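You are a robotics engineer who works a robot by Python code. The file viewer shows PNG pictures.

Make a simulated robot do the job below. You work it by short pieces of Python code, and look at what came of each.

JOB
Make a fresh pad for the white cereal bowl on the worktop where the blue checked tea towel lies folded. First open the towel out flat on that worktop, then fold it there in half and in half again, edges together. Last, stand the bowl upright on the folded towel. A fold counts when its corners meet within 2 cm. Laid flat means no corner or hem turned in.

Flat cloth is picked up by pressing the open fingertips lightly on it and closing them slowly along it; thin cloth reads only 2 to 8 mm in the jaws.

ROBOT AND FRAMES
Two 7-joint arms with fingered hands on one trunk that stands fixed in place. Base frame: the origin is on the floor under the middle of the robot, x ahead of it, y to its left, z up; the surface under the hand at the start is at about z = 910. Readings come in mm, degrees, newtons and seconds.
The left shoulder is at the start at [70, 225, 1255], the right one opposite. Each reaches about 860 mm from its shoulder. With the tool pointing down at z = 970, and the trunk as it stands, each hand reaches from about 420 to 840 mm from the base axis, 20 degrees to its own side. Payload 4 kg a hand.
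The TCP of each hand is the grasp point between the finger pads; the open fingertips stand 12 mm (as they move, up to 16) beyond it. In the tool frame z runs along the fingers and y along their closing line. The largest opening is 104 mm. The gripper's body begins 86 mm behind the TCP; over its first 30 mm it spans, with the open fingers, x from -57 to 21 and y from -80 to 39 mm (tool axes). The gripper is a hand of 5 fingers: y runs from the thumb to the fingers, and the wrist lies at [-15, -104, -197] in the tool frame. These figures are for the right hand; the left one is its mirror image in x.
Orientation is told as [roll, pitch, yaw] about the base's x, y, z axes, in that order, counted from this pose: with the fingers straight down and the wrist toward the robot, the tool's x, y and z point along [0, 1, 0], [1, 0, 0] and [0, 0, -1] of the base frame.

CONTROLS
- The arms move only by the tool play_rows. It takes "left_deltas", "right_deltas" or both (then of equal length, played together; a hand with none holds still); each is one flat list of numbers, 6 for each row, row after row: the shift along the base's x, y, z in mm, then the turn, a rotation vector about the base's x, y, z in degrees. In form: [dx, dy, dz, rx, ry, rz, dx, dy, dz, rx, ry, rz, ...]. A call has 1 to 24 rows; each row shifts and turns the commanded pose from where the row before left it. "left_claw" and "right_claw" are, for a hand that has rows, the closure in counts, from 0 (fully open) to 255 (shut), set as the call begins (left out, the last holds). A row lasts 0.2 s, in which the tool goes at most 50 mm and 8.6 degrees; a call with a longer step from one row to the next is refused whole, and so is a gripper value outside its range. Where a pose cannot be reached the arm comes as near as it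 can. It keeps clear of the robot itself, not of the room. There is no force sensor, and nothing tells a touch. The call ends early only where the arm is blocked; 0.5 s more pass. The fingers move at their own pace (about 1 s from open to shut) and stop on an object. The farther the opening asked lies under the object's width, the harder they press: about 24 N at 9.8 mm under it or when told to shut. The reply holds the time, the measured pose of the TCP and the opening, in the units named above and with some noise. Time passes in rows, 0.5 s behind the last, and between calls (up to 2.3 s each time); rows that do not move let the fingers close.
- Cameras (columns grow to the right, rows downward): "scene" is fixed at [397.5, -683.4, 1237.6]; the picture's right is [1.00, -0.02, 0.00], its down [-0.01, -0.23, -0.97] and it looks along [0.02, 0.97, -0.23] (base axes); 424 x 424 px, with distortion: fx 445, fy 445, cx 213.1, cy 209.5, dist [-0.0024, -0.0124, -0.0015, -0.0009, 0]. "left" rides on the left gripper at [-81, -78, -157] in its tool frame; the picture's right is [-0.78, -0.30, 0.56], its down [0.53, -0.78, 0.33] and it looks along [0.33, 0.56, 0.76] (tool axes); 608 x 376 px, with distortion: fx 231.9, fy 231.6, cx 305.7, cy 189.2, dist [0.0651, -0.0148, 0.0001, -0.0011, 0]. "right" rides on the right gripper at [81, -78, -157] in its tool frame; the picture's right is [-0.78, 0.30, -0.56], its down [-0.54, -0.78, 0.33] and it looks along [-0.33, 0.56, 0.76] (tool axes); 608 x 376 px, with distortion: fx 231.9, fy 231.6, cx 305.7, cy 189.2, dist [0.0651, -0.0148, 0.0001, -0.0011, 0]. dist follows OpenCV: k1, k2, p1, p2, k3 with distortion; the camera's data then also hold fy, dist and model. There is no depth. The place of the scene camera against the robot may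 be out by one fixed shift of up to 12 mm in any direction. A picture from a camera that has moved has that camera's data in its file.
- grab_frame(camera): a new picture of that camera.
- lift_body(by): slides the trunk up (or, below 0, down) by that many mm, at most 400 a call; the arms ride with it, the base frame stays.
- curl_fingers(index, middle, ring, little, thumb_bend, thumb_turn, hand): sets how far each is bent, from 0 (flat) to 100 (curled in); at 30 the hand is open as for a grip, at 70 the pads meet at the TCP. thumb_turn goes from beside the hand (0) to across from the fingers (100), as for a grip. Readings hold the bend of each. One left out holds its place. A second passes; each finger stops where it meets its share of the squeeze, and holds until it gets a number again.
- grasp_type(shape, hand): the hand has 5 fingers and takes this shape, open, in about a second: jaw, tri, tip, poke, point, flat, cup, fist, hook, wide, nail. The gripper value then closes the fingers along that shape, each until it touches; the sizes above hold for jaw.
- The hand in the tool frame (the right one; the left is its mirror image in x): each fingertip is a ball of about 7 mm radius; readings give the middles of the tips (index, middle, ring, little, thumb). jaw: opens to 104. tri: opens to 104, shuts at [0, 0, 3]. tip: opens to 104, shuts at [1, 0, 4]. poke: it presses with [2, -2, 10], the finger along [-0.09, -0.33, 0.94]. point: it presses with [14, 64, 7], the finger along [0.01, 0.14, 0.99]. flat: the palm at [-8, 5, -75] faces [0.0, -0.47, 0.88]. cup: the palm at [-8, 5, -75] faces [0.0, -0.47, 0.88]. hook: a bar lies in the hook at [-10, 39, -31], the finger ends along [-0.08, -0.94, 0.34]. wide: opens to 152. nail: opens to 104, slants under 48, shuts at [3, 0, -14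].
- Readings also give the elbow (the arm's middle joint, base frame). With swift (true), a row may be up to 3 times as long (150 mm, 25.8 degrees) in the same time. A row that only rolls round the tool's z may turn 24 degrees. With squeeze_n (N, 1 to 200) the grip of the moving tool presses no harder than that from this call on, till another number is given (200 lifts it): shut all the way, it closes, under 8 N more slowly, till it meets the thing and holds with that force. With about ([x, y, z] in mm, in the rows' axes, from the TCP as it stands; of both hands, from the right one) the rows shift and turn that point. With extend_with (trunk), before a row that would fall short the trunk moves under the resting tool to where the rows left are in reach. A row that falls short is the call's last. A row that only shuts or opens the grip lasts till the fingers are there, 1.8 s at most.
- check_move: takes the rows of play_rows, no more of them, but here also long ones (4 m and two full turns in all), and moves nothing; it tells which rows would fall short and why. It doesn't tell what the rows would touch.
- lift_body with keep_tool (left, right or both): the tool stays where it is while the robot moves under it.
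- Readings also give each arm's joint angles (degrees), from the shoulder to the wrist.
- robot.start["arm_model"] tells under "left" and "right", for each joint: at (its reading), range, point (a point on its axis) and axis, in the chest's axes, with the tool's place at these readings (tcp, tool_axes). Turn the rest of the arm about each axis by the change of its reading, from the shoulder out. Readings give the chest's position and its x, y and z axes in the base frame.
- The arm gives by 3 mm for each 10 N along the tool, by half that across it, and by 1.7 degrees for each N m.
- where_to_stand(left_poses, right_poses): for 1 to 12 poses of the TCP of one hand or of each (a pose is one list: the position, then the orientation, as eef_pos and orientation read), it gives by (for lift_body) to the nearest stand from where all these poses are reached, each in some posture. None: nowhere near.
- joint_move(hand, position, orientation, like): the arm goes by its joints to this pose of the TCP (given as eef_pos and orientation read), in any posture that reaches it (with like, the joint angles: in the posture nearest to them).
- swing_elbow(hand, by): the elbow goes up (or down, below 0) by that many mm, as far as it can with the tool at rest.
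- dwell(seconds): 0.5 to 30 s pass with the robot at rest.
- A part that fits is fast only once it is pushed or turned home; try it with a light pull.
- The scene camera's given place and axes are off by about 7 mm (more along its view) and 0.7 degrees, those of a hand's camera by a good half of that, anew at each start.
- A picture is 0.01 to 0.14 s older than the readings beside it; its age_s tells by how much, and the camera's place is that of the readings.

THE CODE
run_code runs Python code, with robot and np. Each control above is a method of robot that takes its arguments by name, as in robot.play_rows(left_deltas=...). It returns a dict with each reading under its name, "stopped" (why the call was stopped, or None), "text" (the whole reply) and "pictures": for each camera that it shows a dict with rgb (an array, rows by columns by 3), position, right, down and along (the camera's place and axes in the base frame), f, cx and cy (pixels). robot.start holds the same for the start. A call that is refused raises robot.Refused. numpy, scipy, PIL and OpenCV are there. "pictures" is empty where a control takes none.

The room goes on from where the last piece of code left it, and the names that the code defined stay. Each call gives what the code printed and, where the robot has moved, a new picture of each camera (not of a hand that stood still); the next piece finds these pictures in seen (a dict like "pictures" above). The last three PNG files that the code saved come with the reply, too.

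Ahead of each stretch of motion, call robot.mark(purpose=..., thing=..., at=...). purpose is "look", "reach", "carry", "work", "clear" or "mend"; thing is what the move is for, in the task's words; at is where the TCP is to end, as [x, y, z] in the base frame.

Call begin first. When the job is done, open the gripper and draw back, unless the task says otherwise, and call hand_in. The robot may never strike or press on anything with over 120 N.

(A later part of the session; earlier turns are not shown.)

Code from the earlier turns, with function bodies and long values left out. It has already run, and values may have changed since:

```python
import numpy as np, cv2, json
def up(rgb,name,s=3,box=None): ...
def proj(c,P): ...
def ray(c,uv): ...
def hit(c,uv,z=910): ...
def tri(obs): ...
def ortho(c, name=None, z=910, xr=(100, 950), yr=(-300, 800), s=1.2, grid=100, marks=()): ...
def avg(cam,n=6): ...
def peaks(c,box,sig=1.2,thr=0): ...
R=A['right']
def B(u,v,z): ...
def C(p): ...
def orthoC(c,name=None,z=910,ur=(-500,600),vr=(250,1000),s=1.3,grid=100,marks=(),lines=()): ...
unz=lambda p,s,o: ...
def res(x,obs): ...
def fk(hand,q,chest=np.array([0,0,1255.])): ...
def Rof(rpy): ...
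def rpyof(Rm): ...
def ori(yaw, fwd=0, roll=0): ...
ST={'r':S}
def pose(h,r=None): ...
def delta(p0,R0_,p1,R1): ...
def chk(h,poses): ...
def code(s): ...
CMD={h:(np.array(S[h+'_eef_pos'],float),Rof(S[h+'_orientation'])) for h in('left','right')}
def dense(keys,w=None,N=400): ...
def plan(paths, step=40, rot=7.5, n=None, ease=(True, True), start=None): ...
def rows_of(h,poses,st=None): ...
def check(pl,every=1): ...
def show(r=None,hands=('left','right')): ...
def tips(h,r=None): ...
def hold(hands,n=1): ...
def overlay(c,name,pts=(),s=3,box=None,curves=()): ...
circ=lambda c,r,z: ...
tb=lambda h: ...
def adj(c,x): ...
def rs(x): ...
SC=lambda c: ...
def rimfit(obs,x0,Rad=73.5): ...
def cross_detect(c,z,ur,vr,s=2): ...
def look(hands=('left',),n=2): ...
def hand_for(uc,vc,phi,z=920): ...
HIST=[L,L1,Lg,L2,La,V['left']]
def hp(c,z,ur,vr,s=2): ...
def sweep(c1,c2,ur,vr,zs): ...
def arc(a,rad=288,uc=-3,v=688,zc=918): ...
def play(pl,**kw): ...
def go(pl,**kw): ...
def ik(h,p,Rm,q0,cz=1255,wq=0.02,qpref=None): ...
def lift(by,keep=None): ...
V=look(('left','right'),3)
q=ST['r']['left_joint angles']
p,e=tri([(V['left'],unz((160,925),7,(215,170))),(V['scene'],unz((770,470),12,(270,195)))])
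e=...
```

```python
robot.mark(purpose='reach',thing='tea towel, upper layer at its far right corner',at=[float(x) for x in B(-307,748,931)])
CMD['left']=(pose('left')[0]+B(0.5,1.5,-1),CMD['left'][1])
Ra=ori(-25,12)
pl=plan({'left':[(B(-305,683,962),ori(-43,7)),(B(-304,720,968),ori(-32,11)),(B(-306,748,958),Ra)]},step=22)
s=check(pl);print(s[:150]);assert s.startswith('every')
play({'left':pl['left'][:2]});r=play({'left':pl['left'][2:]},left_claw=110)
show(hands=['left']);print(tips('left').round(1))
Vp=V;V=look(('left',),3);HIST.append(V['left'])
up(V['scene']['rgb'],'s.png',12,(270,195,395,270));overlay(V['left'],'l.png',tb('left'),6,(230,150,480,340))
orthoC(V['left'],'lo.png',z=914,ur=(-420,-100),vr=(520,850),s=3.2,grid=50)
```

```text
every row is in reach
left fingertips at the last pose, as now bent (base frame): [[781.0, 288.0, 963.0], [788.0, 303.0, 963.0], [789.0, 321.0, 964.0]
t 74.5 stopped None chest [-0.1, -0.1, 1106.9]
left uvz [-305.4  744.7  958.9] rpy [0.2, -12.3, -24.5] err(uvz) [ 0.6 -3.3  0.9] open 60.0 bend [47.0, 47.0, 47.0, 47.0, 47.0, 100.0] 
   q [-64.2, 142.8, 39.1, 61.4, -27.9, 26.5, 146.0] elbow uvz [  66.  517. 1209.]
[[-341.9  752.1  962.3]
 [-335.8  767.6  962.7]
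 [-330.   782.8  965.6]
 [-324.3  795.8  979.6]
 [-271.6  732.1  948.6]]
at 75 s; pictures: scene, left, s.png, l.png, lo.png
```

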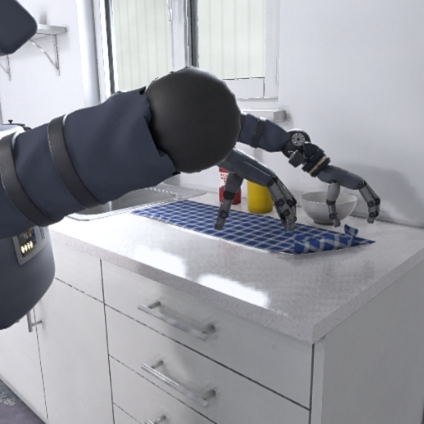

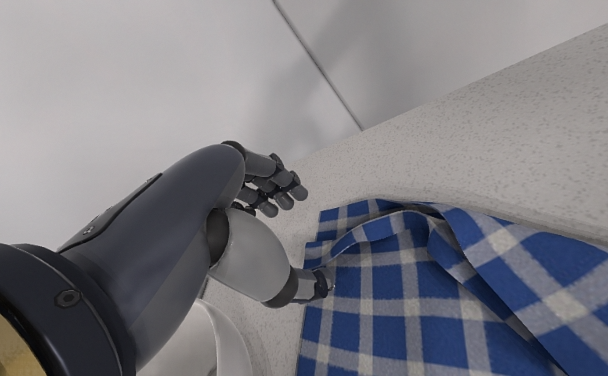

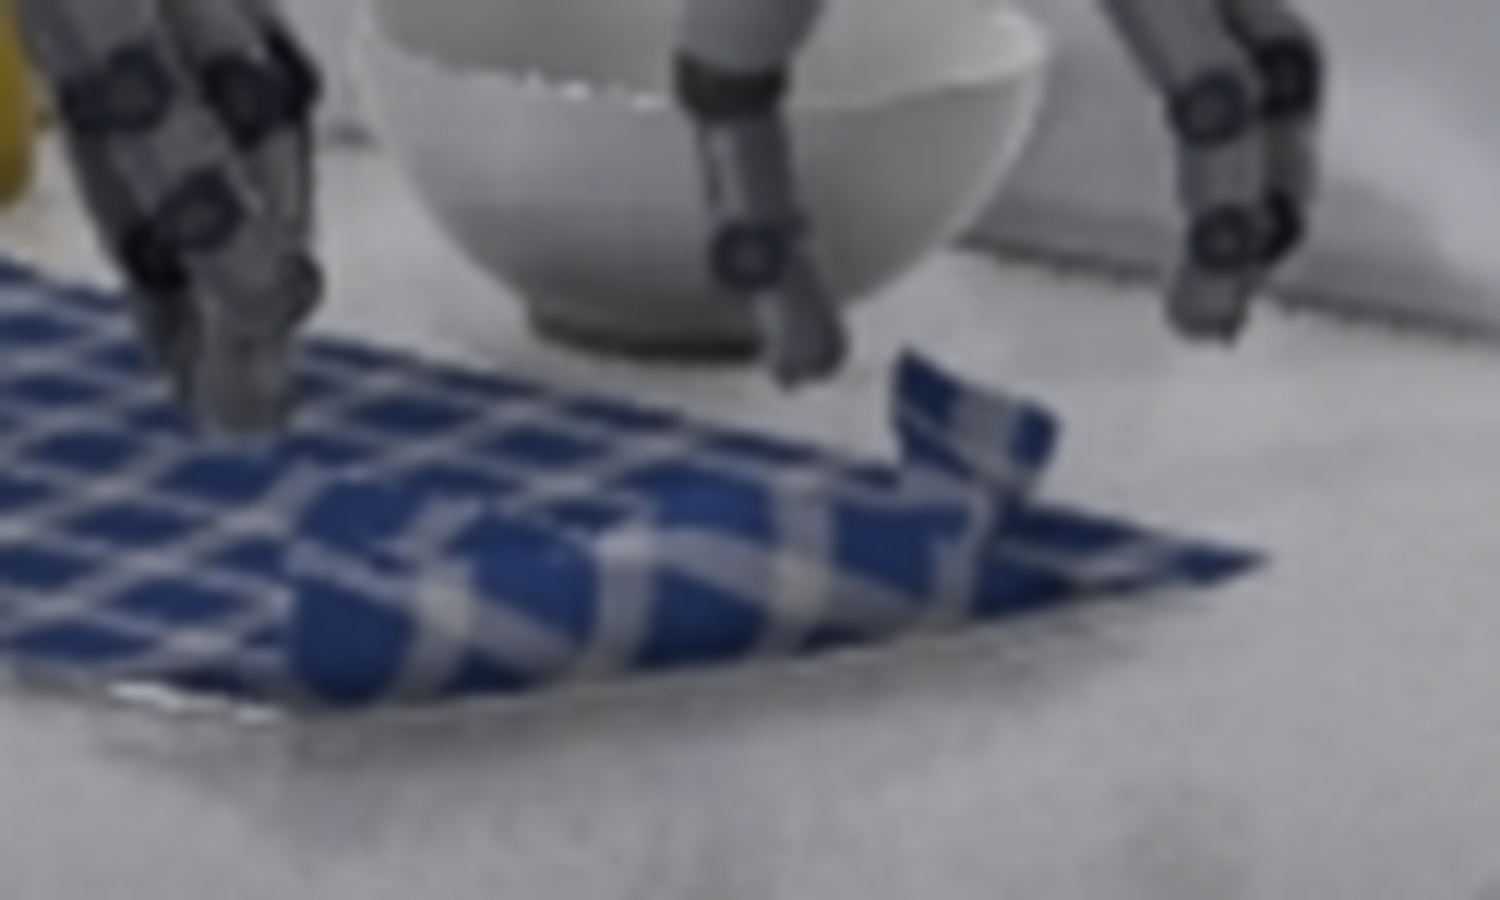

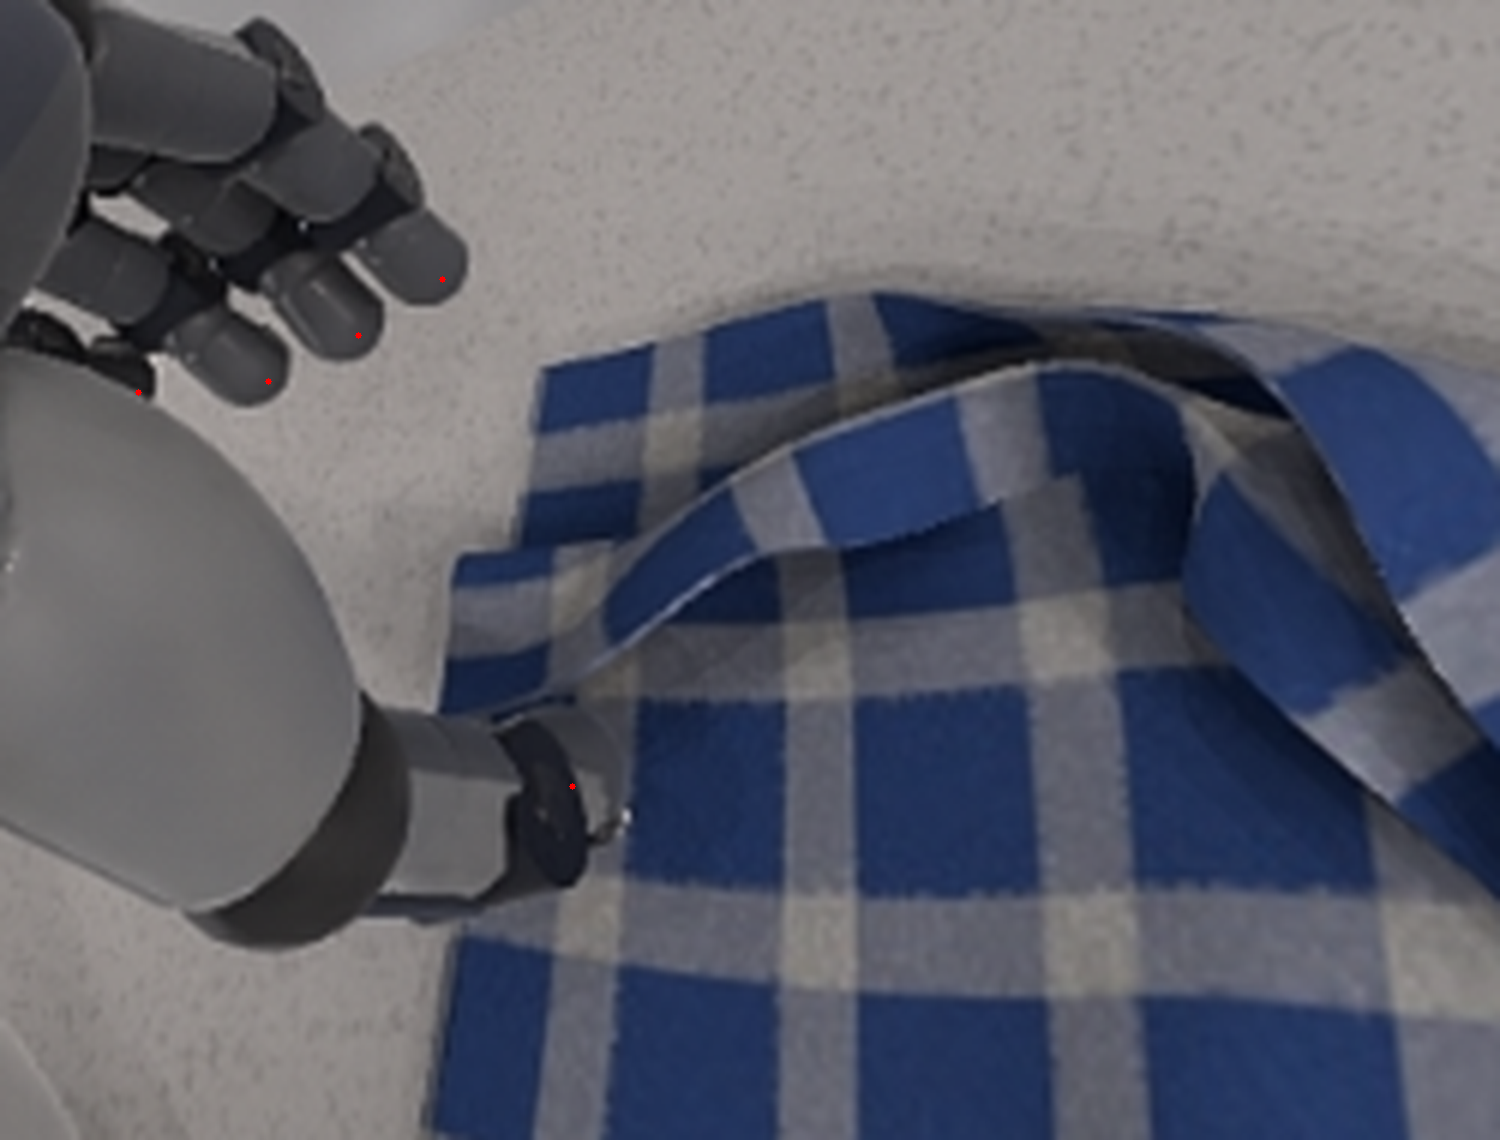

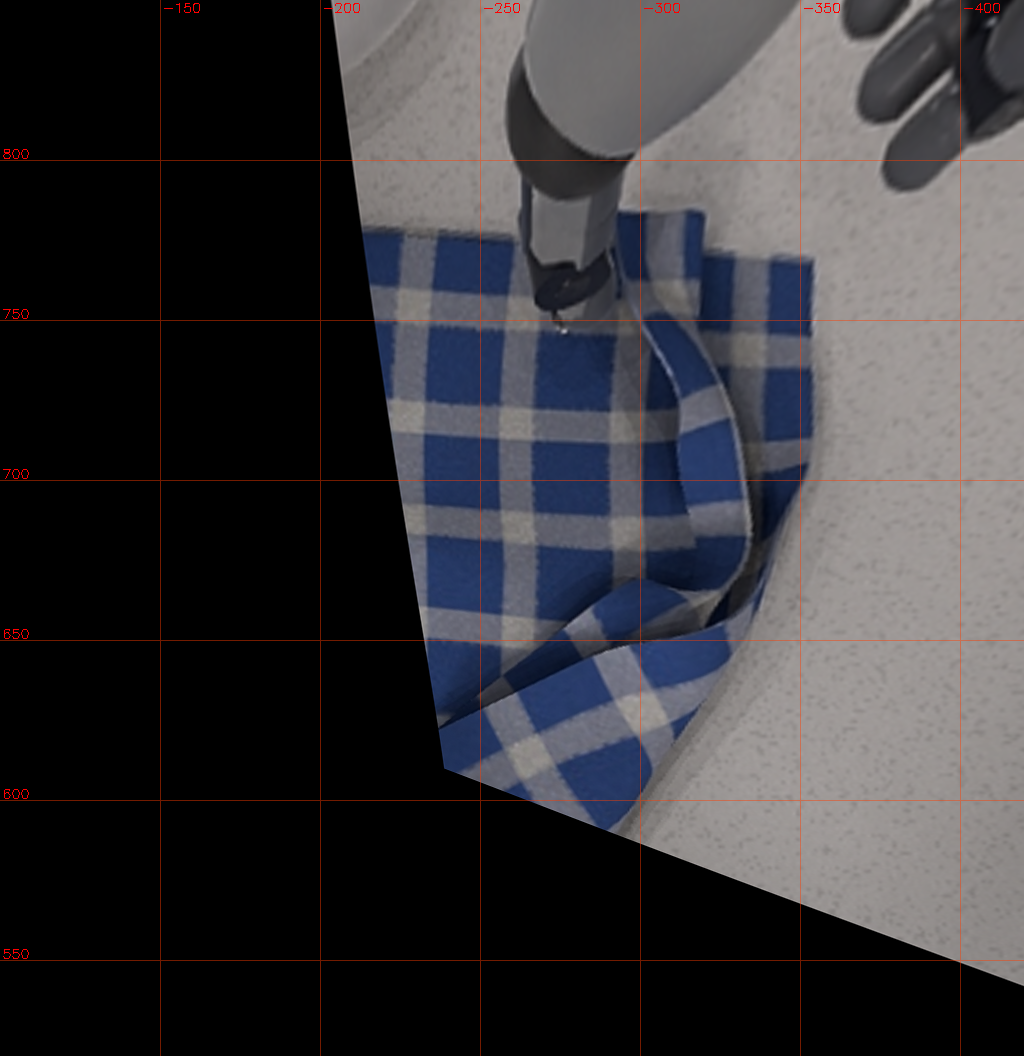

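```python
pl=plan({'left':[(B(-304,752,936),Ra)]},step=12);r=go(pl)
p0=CMD['left'][0]
r=play({'left':[(p0+B(0,0,-1.5*k),Ra) for k in (1,2,3,3)]},left_claw=255)
show(hands=['left']);print(tips('left').round(1),r['left_fingertips'])
V=look(('left',),2);HIST.append(V['left'])
up(V['scene']['rgb'],'s.png',12,(270,195,395,270));overlay(V['left'],'l.png',tb('left'),6,(230,150,480,340))
```

```text
t 77.1 stopped None chest [0.4, 0.8, 1109.2]
left uvz [-302.7  750.9  931.5] rpy [0.2, -12.2, -24.6] err(uvz) [ 1.3 -1.1  0. ] open 30.1 bend [60.0, 60.0, 61.0, 59.0, 58.0, 100.0] 
   q [-66.9, 143.0, 38.0, 60.4, -22.6, 24.5, 140.4] elbow uvz [  63.  523. 1200.]
[[-324.2  752.6  932.4]
 [-318.8  769.   932.3]
 [-310.7  782.9  935.5]
 [-307.2  797.5  948.4]
 [-280.8  742.9  923.3]] [[-5.9, 20.4, 3.5], [11.4, 21.1, 3.8], [27.2, 19.1, 0.1], [42.2, 23.6, -12.0], [0.1, -24.5, 3.1]]
at 78 s; pictures: scene, left, s.png, l.png
```

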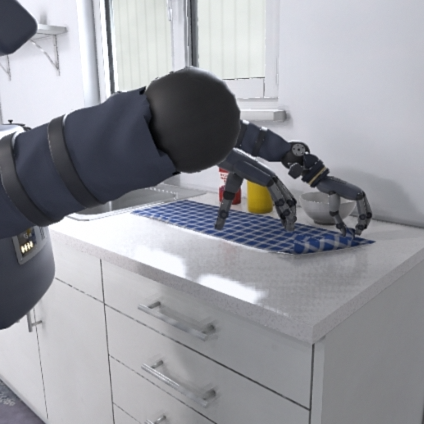

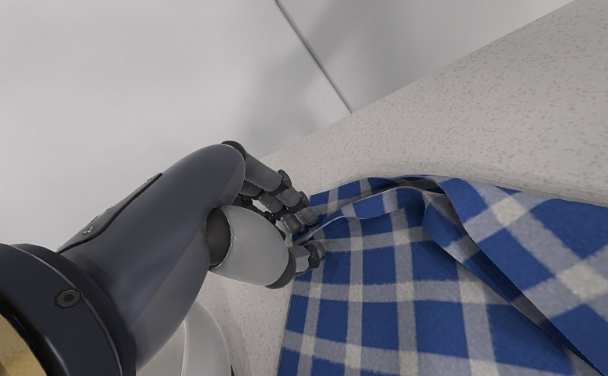

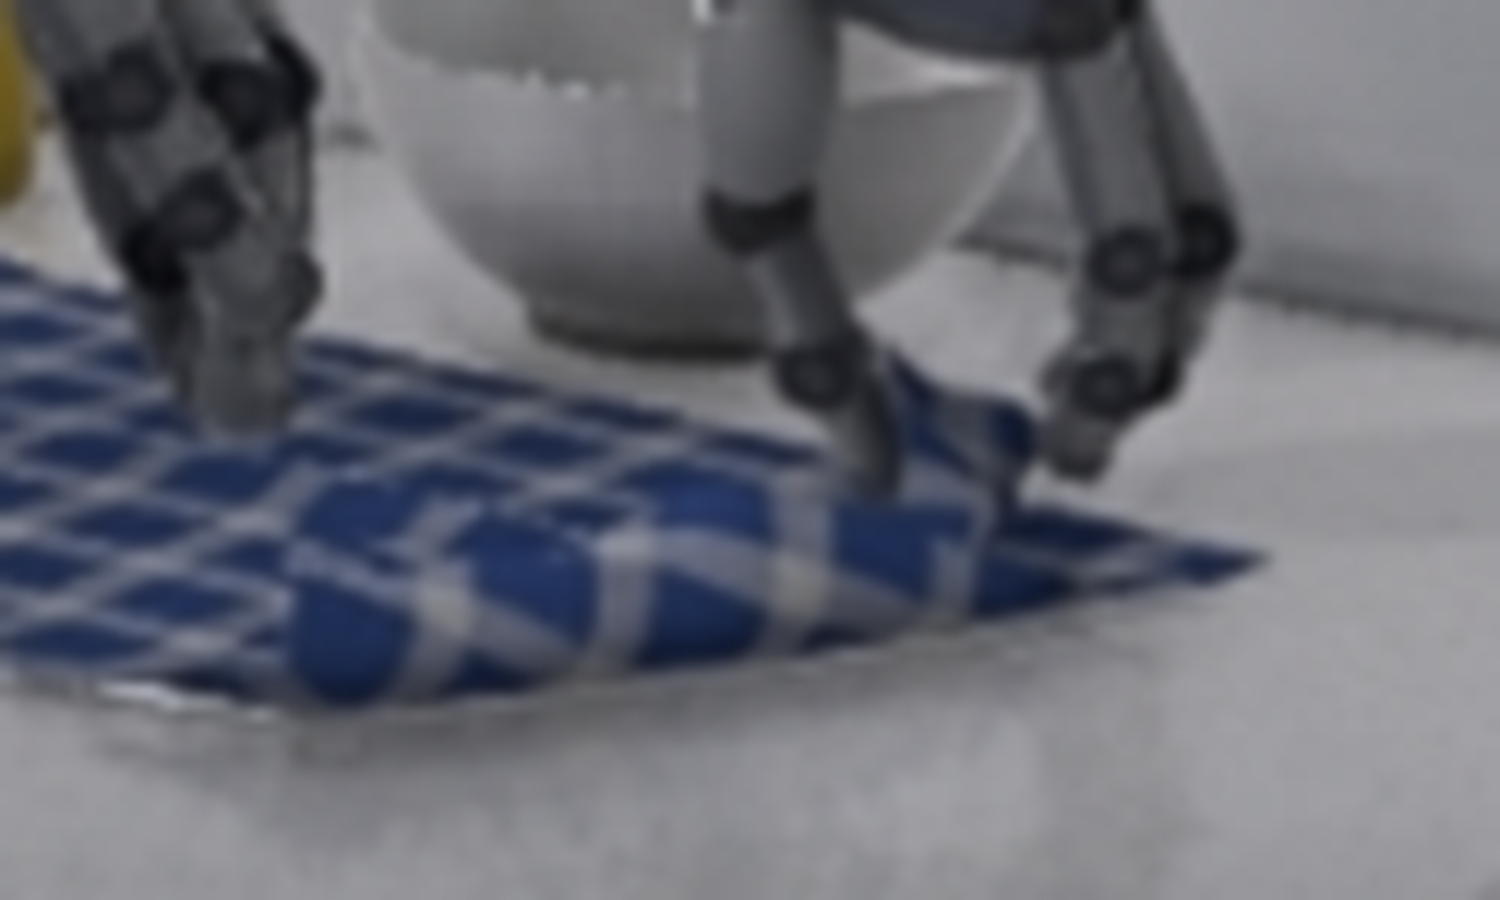

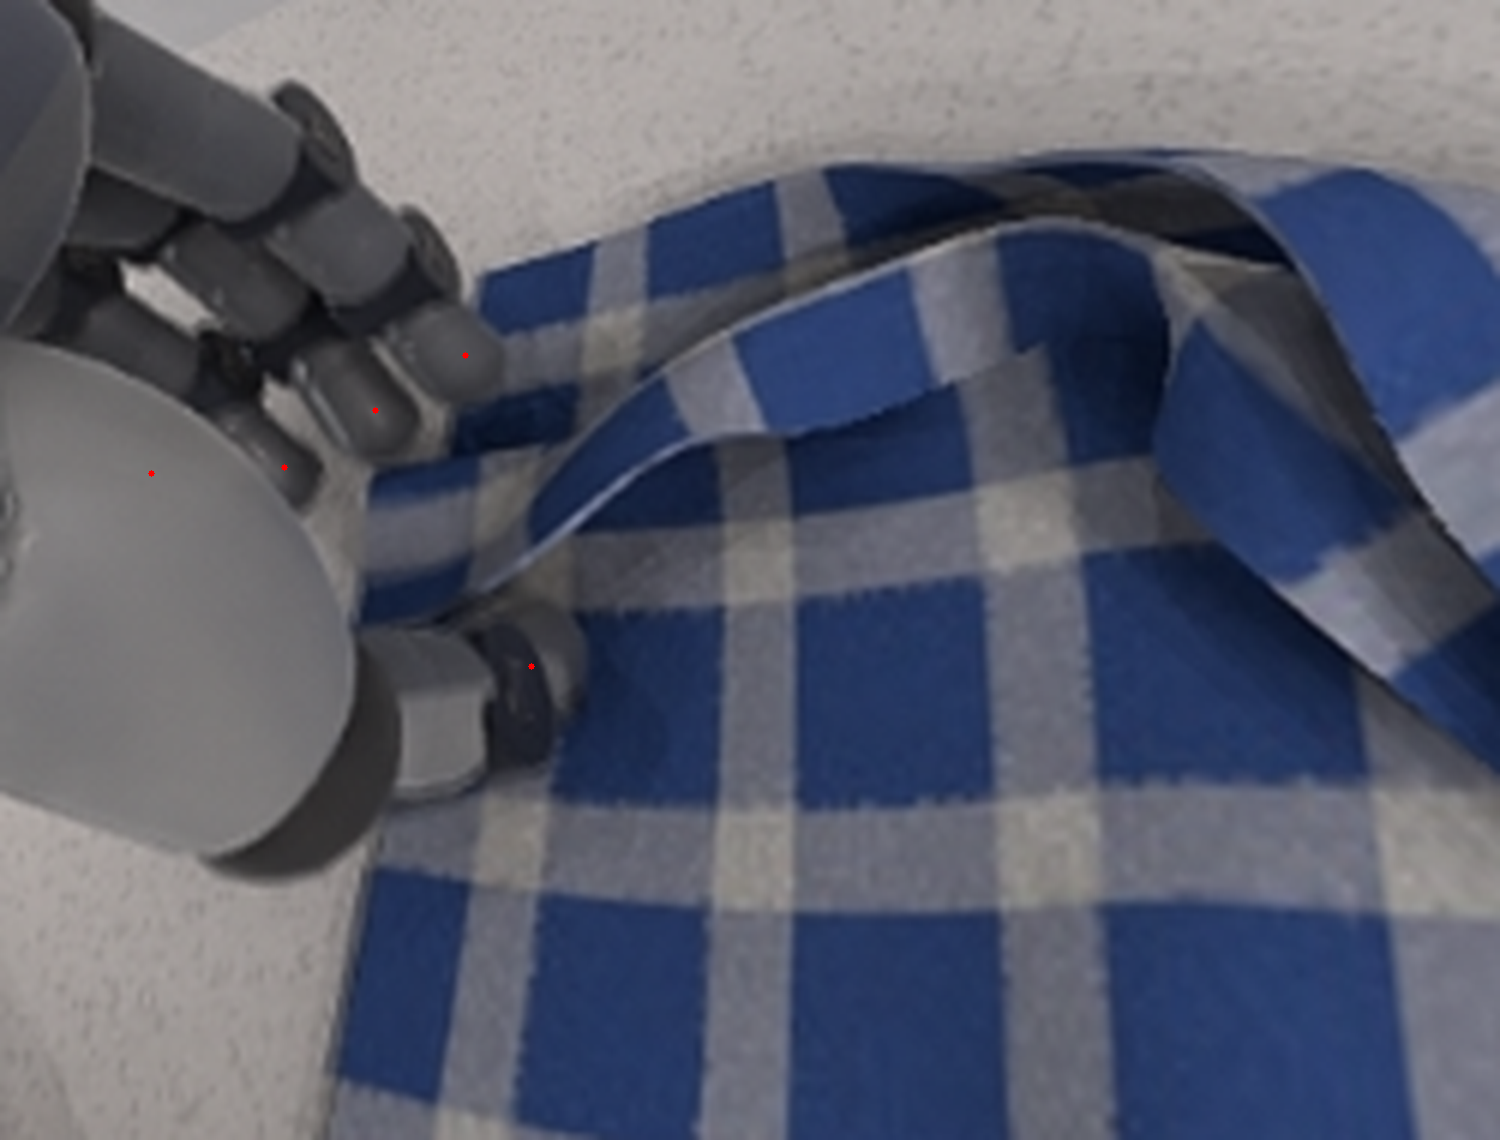

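```python
r=play(hold(['left'],1),left_claw=255)
show(hands=['left']);print(tips('left').round(1),r['left_fingertips'])
V=look(('left',),2);HIST.append(V['left'])
overlay(V['left'],'l.png',tb('left'),6,(230,150,480,340))
```

```text
t 80.3 stopped None chest [0.3, 0.8, 1109.2]
left uvz [-303.3  750.9  931.3] rpy [0.3, -12.3, -24.5] err(uvz) [ 0.7 -1.1 -0.2] open 0.1 bend [69.0, 71.0, 72.0, 72.0, 70.0, 100.0] 
   q [-67.0, 143.1, 38.0, 60.3, -22.6, 24.5, 140.4] elbow uvz [  61.  522. 1198.]
[[-309.2  745.7  928.2]
 [-301.8  761.9  927.6]
 [-293.9  776.   930.7]
 [-287.8  790.   944. ]
 [-299.2  749.   927.9]] [[-7.0, 2.9, 3.8], [10.8, 1.6, 4.2], [26.8, -0.2, 0.7], [42.1, 1.8, -12.4], [-0.4, -5.2, 2.3]]
at 80 s; pictures: scene, left, l.png
```

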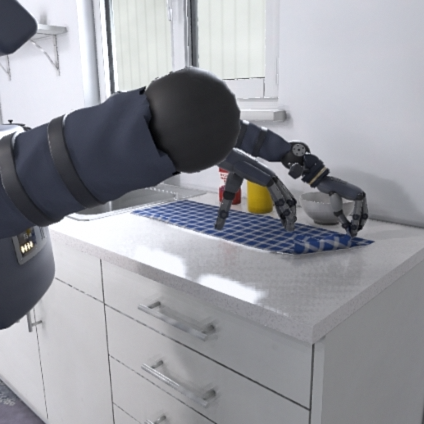

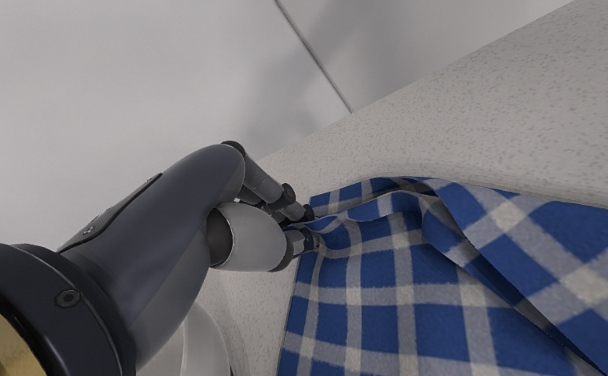

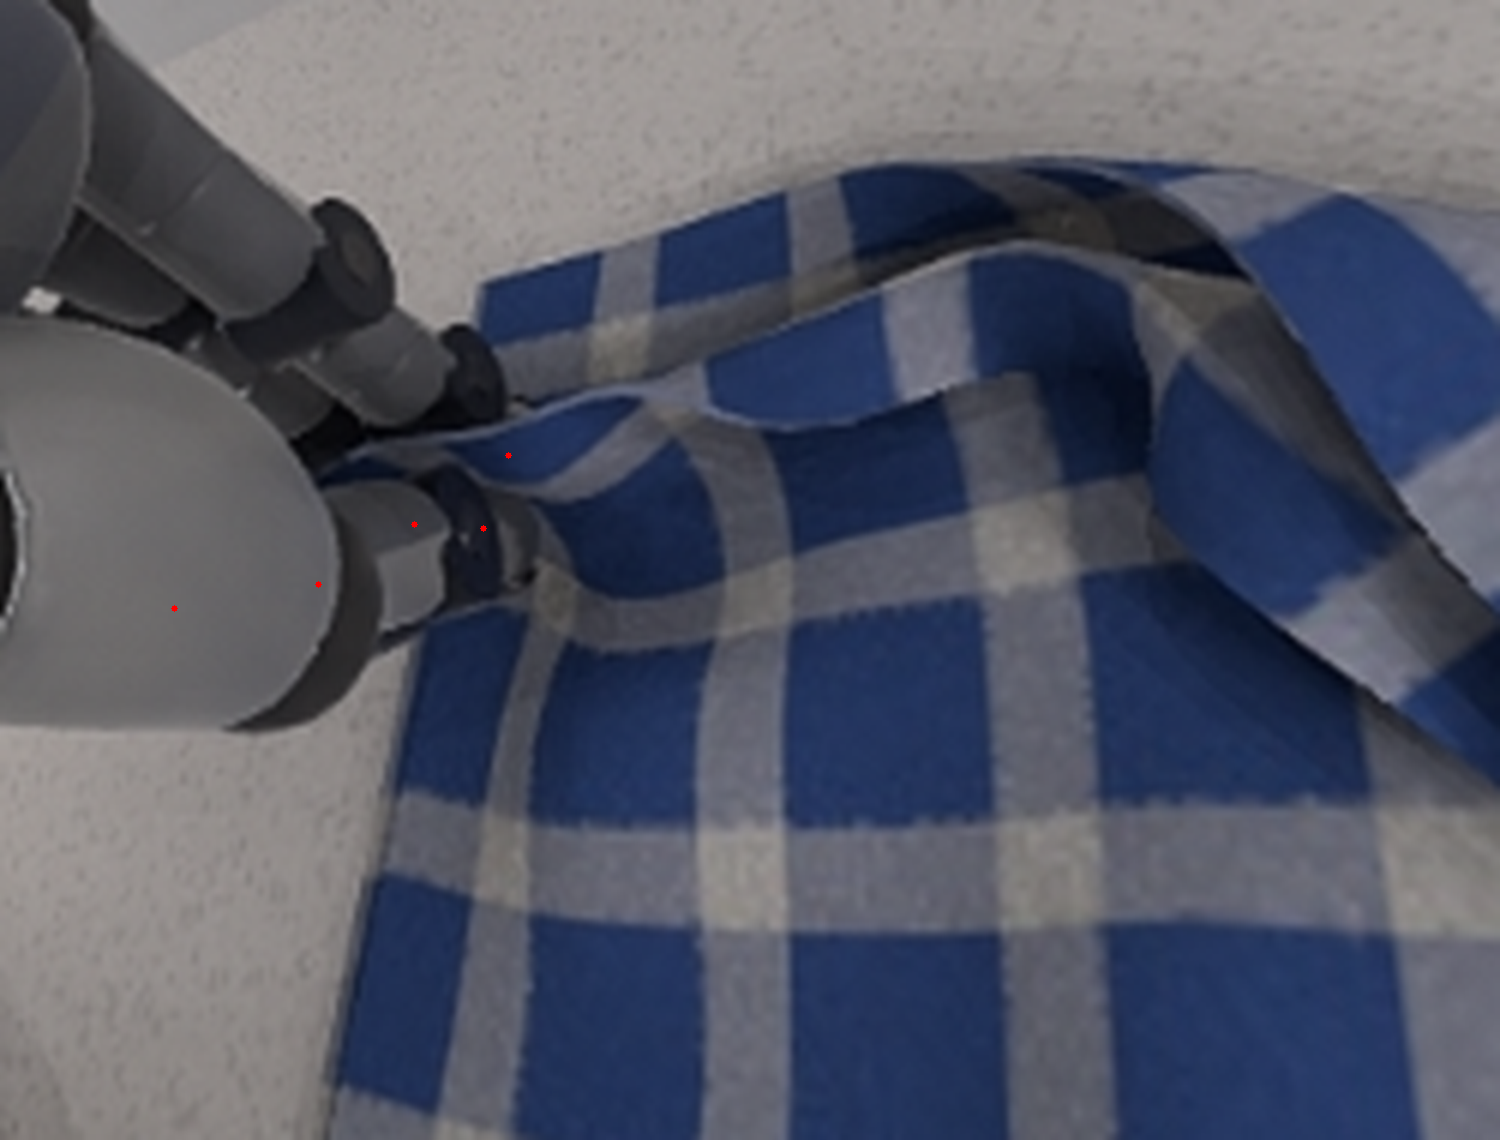

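```python
print('room corner',C(hit(R,unz((687,378),2.5,(0,0)),60)),C(hit(R,unz((870,905),2.5,(0,0)),60)))
def arcv(a,u,rad=190,vc=551,zc=918): return B(u,vc+rad*np.cos(np.radians(a)),zc+rad*np.sin(np.radians(a)))
for yend,pend in [(-45,25),(-35,25),(-25,25),(-45,15)]:
    kl=[(arcv(25,-305,196),ori(-26,14)),(arcv(60,-310),ori(-28,18)),(arcv(95,-315),ori(-30,22)),(arcv(130,-322),ori((yend-30)/2,pend)),(arcv(160,-326,192),ori(yend,pend))]
    pR=CMD['right'][0];tR=B(-470,290,1060)
    kr=[(pR+(tR-pR)*f,ori(60*f)) for f in (.35,.7,.9,.97,1)]
    pl=plan({'left':kl,'right':kr},step=34);print(yend,pend,len(pl['left']),check(pl)[:260])
```

```text
room corner [-1074.12   964.53    60.  ] [-1069.99  -415.02    60.  ]
-45 25 19 left hand would fall short: row 11, 13, 15 (row 11: joint 2, 7 at its end (1 is at the shoulder); short by 31.0 mm and 1.0 degrees; another posture of the arm reaches the last pose; with extend_with the robot looks for a place from which the rows are in reach)
-35 25 19 left hand would fall short: row 11, 12, 13, 14, 15, 16, 17 (row 11: joint 2, 7 at its end (1 is at the shoulder); short by 31.0 mm and 1.0 degrees; another posture of the arm reaches the last pose; with extend_with the robot looks for a place from which the ro
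-25 25 19 left hand would fall short: row 11, 12, 13, 14, 15, 16, 17, 18 (row 11: joint 2, 7 at its end (1 is at the shoulder); short by 31.0 mm and 1.0 degrees; another posture of the arm reaches the last pose; with extend_with the robot looks for a place from which th
-45 15 19 left hand would fall short: row 11, 12, 13, 14, 16 (row 11: joint 2, 7 at its end (1 is at the shoulder); short by 31.0 mm and 1.0 degrees; another posture of the arm reaches the last pose; with extend_with the robot looks for a place from which the rows are i
at 80 s; pictures: scene
```

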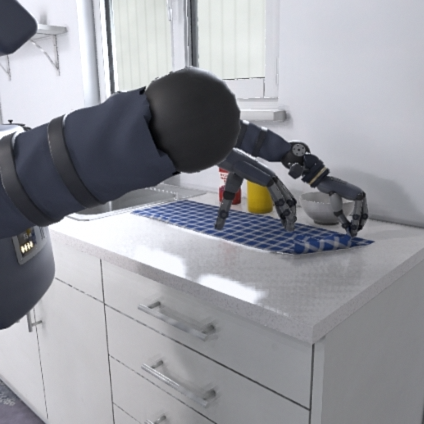

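```python
for ys,ps in [((-32,-45,-55,-60,-60),(14,16,18,20,20)),((-35,-50,-62,-70,-70),(14,14,14,14,12)),((-32,-42,-50,-52,-52),(15,20,25,28,28))]:
    pts=[arcv(25,-305,196),arcv(60,-310),arcv(95,-315),arcv(130,-322),arcv(160,-326,192)]
    kl=[(p,ori(y,f)) for p,y,f in zip(pts,ys,ps)]
    pl=plan({'left':kl,'right':kr},step=34);print(ys,len(pl['left']),check(pl)[:260])
    pl2=plan({'left':kl+[(B(-330,352,940),kl[-1][1])],'right':kr+[kr[-1]]},step=34);print('   ',check(pl2)[:200])
```

```text
(-32, -45, -55, -60, -60) 19 right hand would fall short: row 12, 13, 14 (row 12: joint 7 at its end (1 is at the shoulder); short by 4.0 mm and 2.0 degrees; another posture of the arm reaches the last pose; with extend_with the robot looks for a place from which the rows are in reach)
le
    right hand would fall short: row 11, 12, 13, 14 (row 11: joint 7 at its end (1 is at the shoulder); short by 4.0 mm and 2.0 degrees; another posture of the arm reaches the last pose; with extend_with 
(-35, -50, -62, -70, -70) 19 right hand would fall short: row 12, 13, 14 (row 12: joint 7 at its end (1 is at the shoulder); short by 4.0 mm and 2.0 degrees; another posture of the arm reaches the last pose; with extend_with the robot looks for a place from which the rows are in reach)
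le
    right hand would fall short: row 11, 12, 13, 14 (row 11: joint 7 at its end (1 is at the shoulder); short by 4.0 mm and 2.0 degrees; another posture of the arm reaches the last pose; with extend_with 
(-32, -42, -50, -52, -52) 19 right hand would fall short: row 12, 13, 14 (row 12: joint 7 at its end (1 is at the shoulder); short by 4.0 mm and 2.0 degrees; another posture of the arm reaches the last pose; with extend_with the robot looks for a place from which the rows are in reach)
le
    right hand would fall short: row 11, 12, 13, 14 (row 11: joint 7 at its end (1 is at the shoulder); short by 4.0 mm and 2.0 degrees; another posture of the arm reaches the last pose; with extend_with
at 80 s; pictures: scene
```

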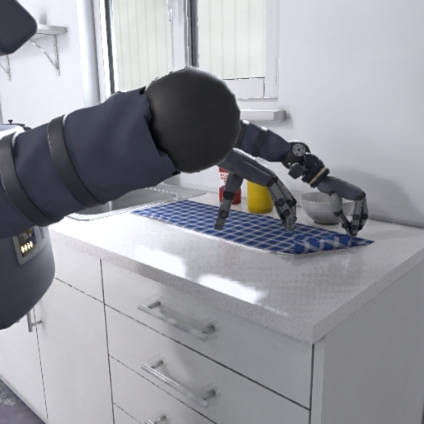

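```python
ys,ps=(-32,-42,-50,-52,-52),(15,20,25,28,28)
pts=[arcv(25,-305,196),arcv(60,-310),arcv(95,-315),arcv(130,-322),arcv(158,-326,192)]
kl=[(p,ori(y,f)) for p,y,f in zip(pts,ys,ps)]
tR=B(-490,290,1070)
kr=[(pR+(tR-pR)*f,ori(35*f)) for f in (.35,.7,.9,.97,1)]
pl=plan({'left':kl,'right':kr},step=32);print(len(pl['left']))
robot.mark(purpose='work',thing='tea towel, open the long fold by its right corner',at=[float(x) for x in B(-330,352,940)])
r=go(pl);show()
V=look(('left','right'),2);HIST.append(V['left'])
up(V['scene']['rgb'],'s.png',5,(100,140,400,320));up(V['right']['rgb'],'r.png',2.5);up(V['left']['rgb'],'l.png',2.5)
```

```text
19
t 84.7 stopped None chest [0.2, 0.7, 1108.9]
left uvz [-327.6  369.7  991.2] rpy [-0.1, -28.2, -51.6] err(uvz) [-1.6 -3.2  1.3] open 0.1 bend [70.0, 71.0, 72.0, 72.0, 70.0, 100.0] 
   q [-44.3, 143.7, 37.0, 126.7, -16.6, -16.9, 134.6] elbow uvz [  98.  483. 1292.]
right uvz [-489.9  288.6 1069.3] rpy [0.0, 0.0, 35.0] err(uvz) [ 0.1 -1.4 -0.7] open 103.1 bend [30.0, 30.0, 30.0, 30.0, 30.0, 97.0] 
   q [103.4, 47.1, -79.3, 102.0, -90.4, 73.5, -157.2] elbow uvz [-533. -106. 1166.]
at 85 s; pictures: scene, right, left, s.png, r.png, l.png
```

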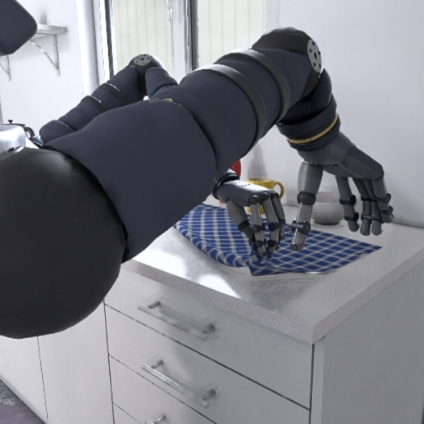

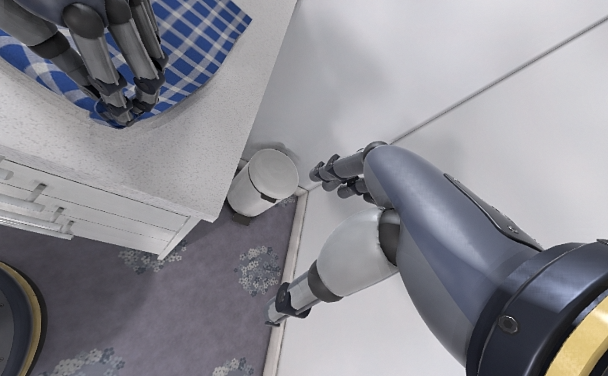

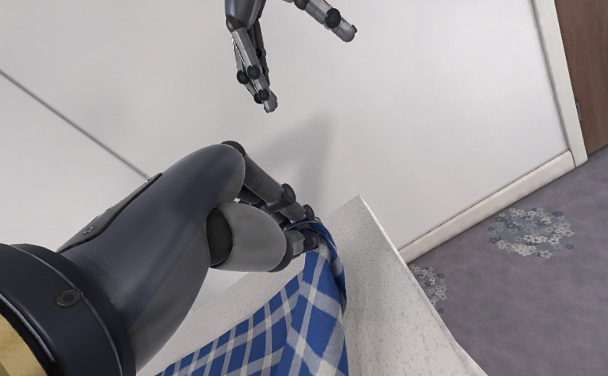

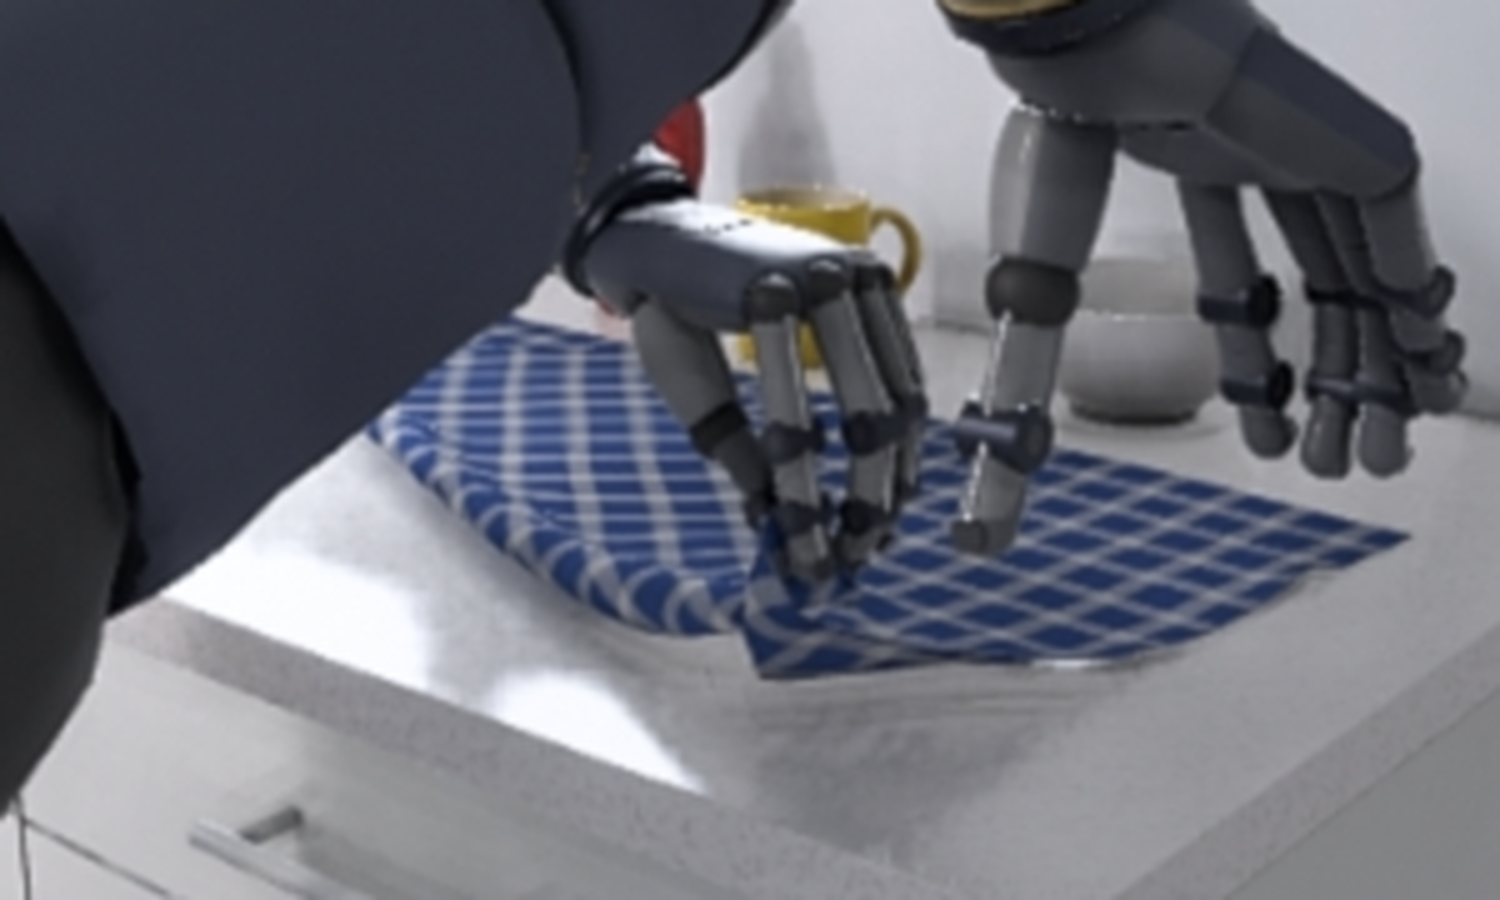

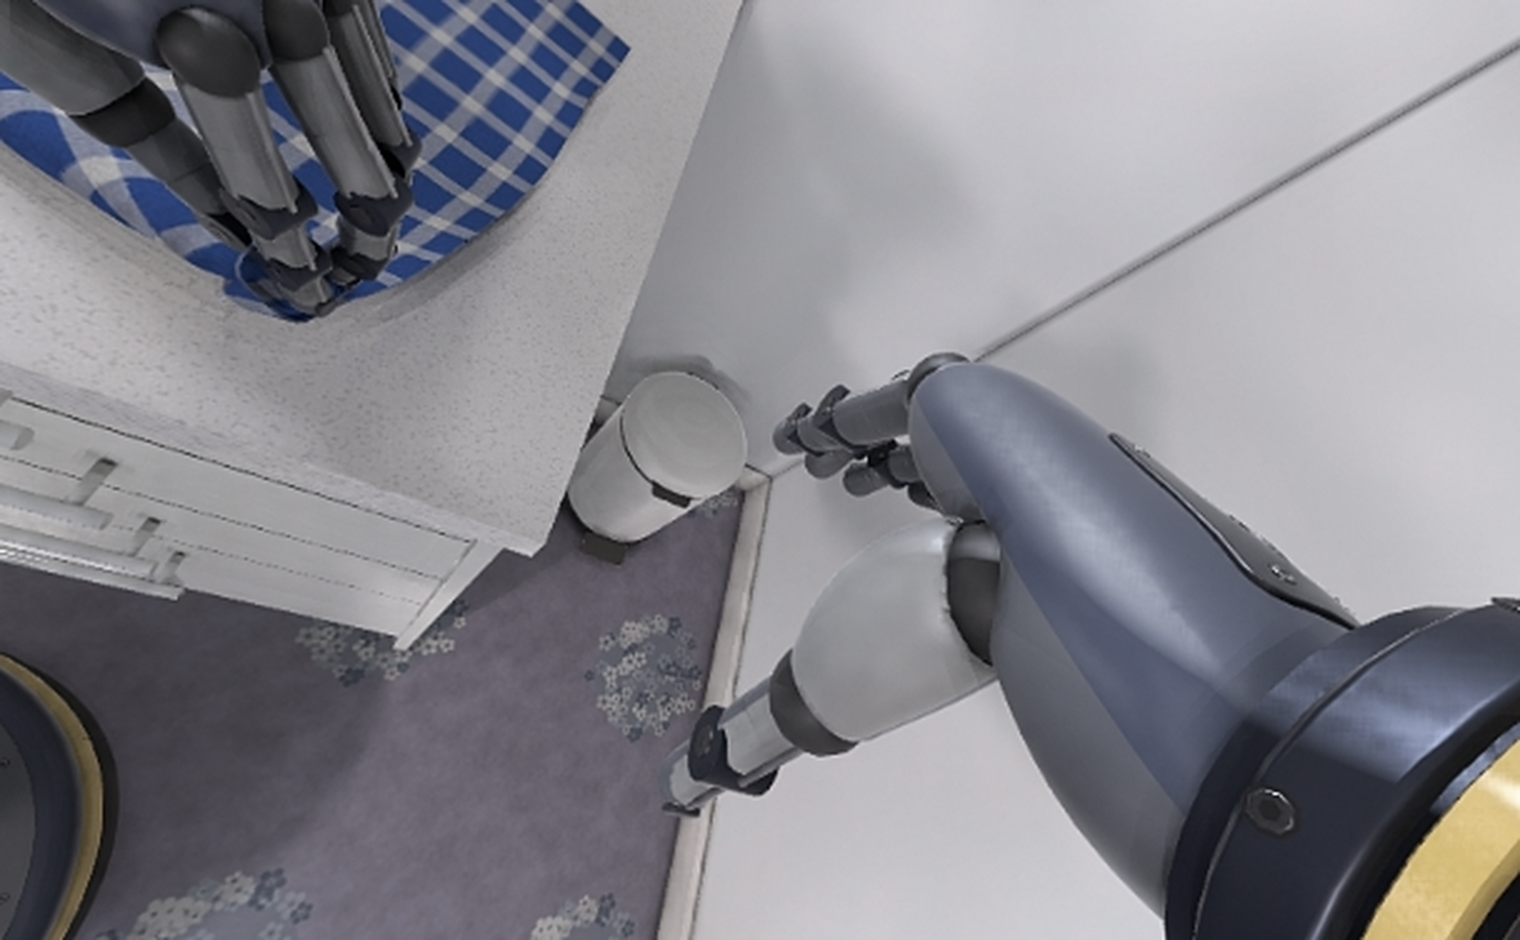

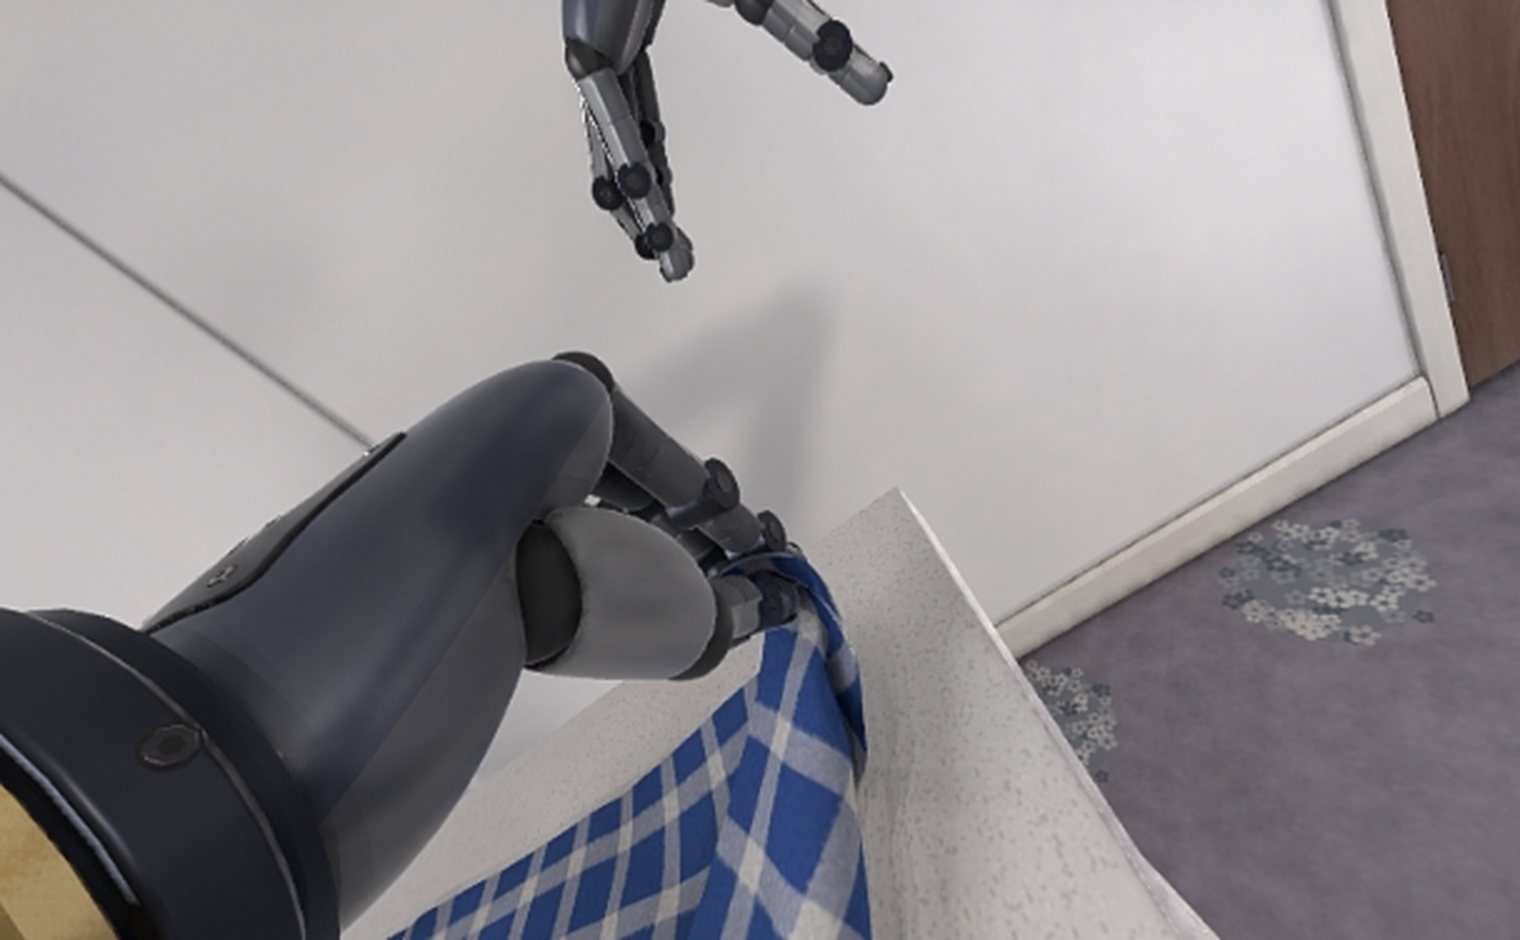

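```python
orthoC(V['scene'],'so.png',z=912,ur=(-500,400),vr=(280,900),s=1.5,grid=50)
orthoC(V['right'],'ro.png',z=912,ur=(-500,0),vr=(280,900),s=1.5,grid=50)
print(C(hit(V['right'],unz((630,48),2.5,(0,0)),911)))
```

```text
[-379.23  739.82  911.  ]
at 85 s; pictures: so.png, ro.png
```

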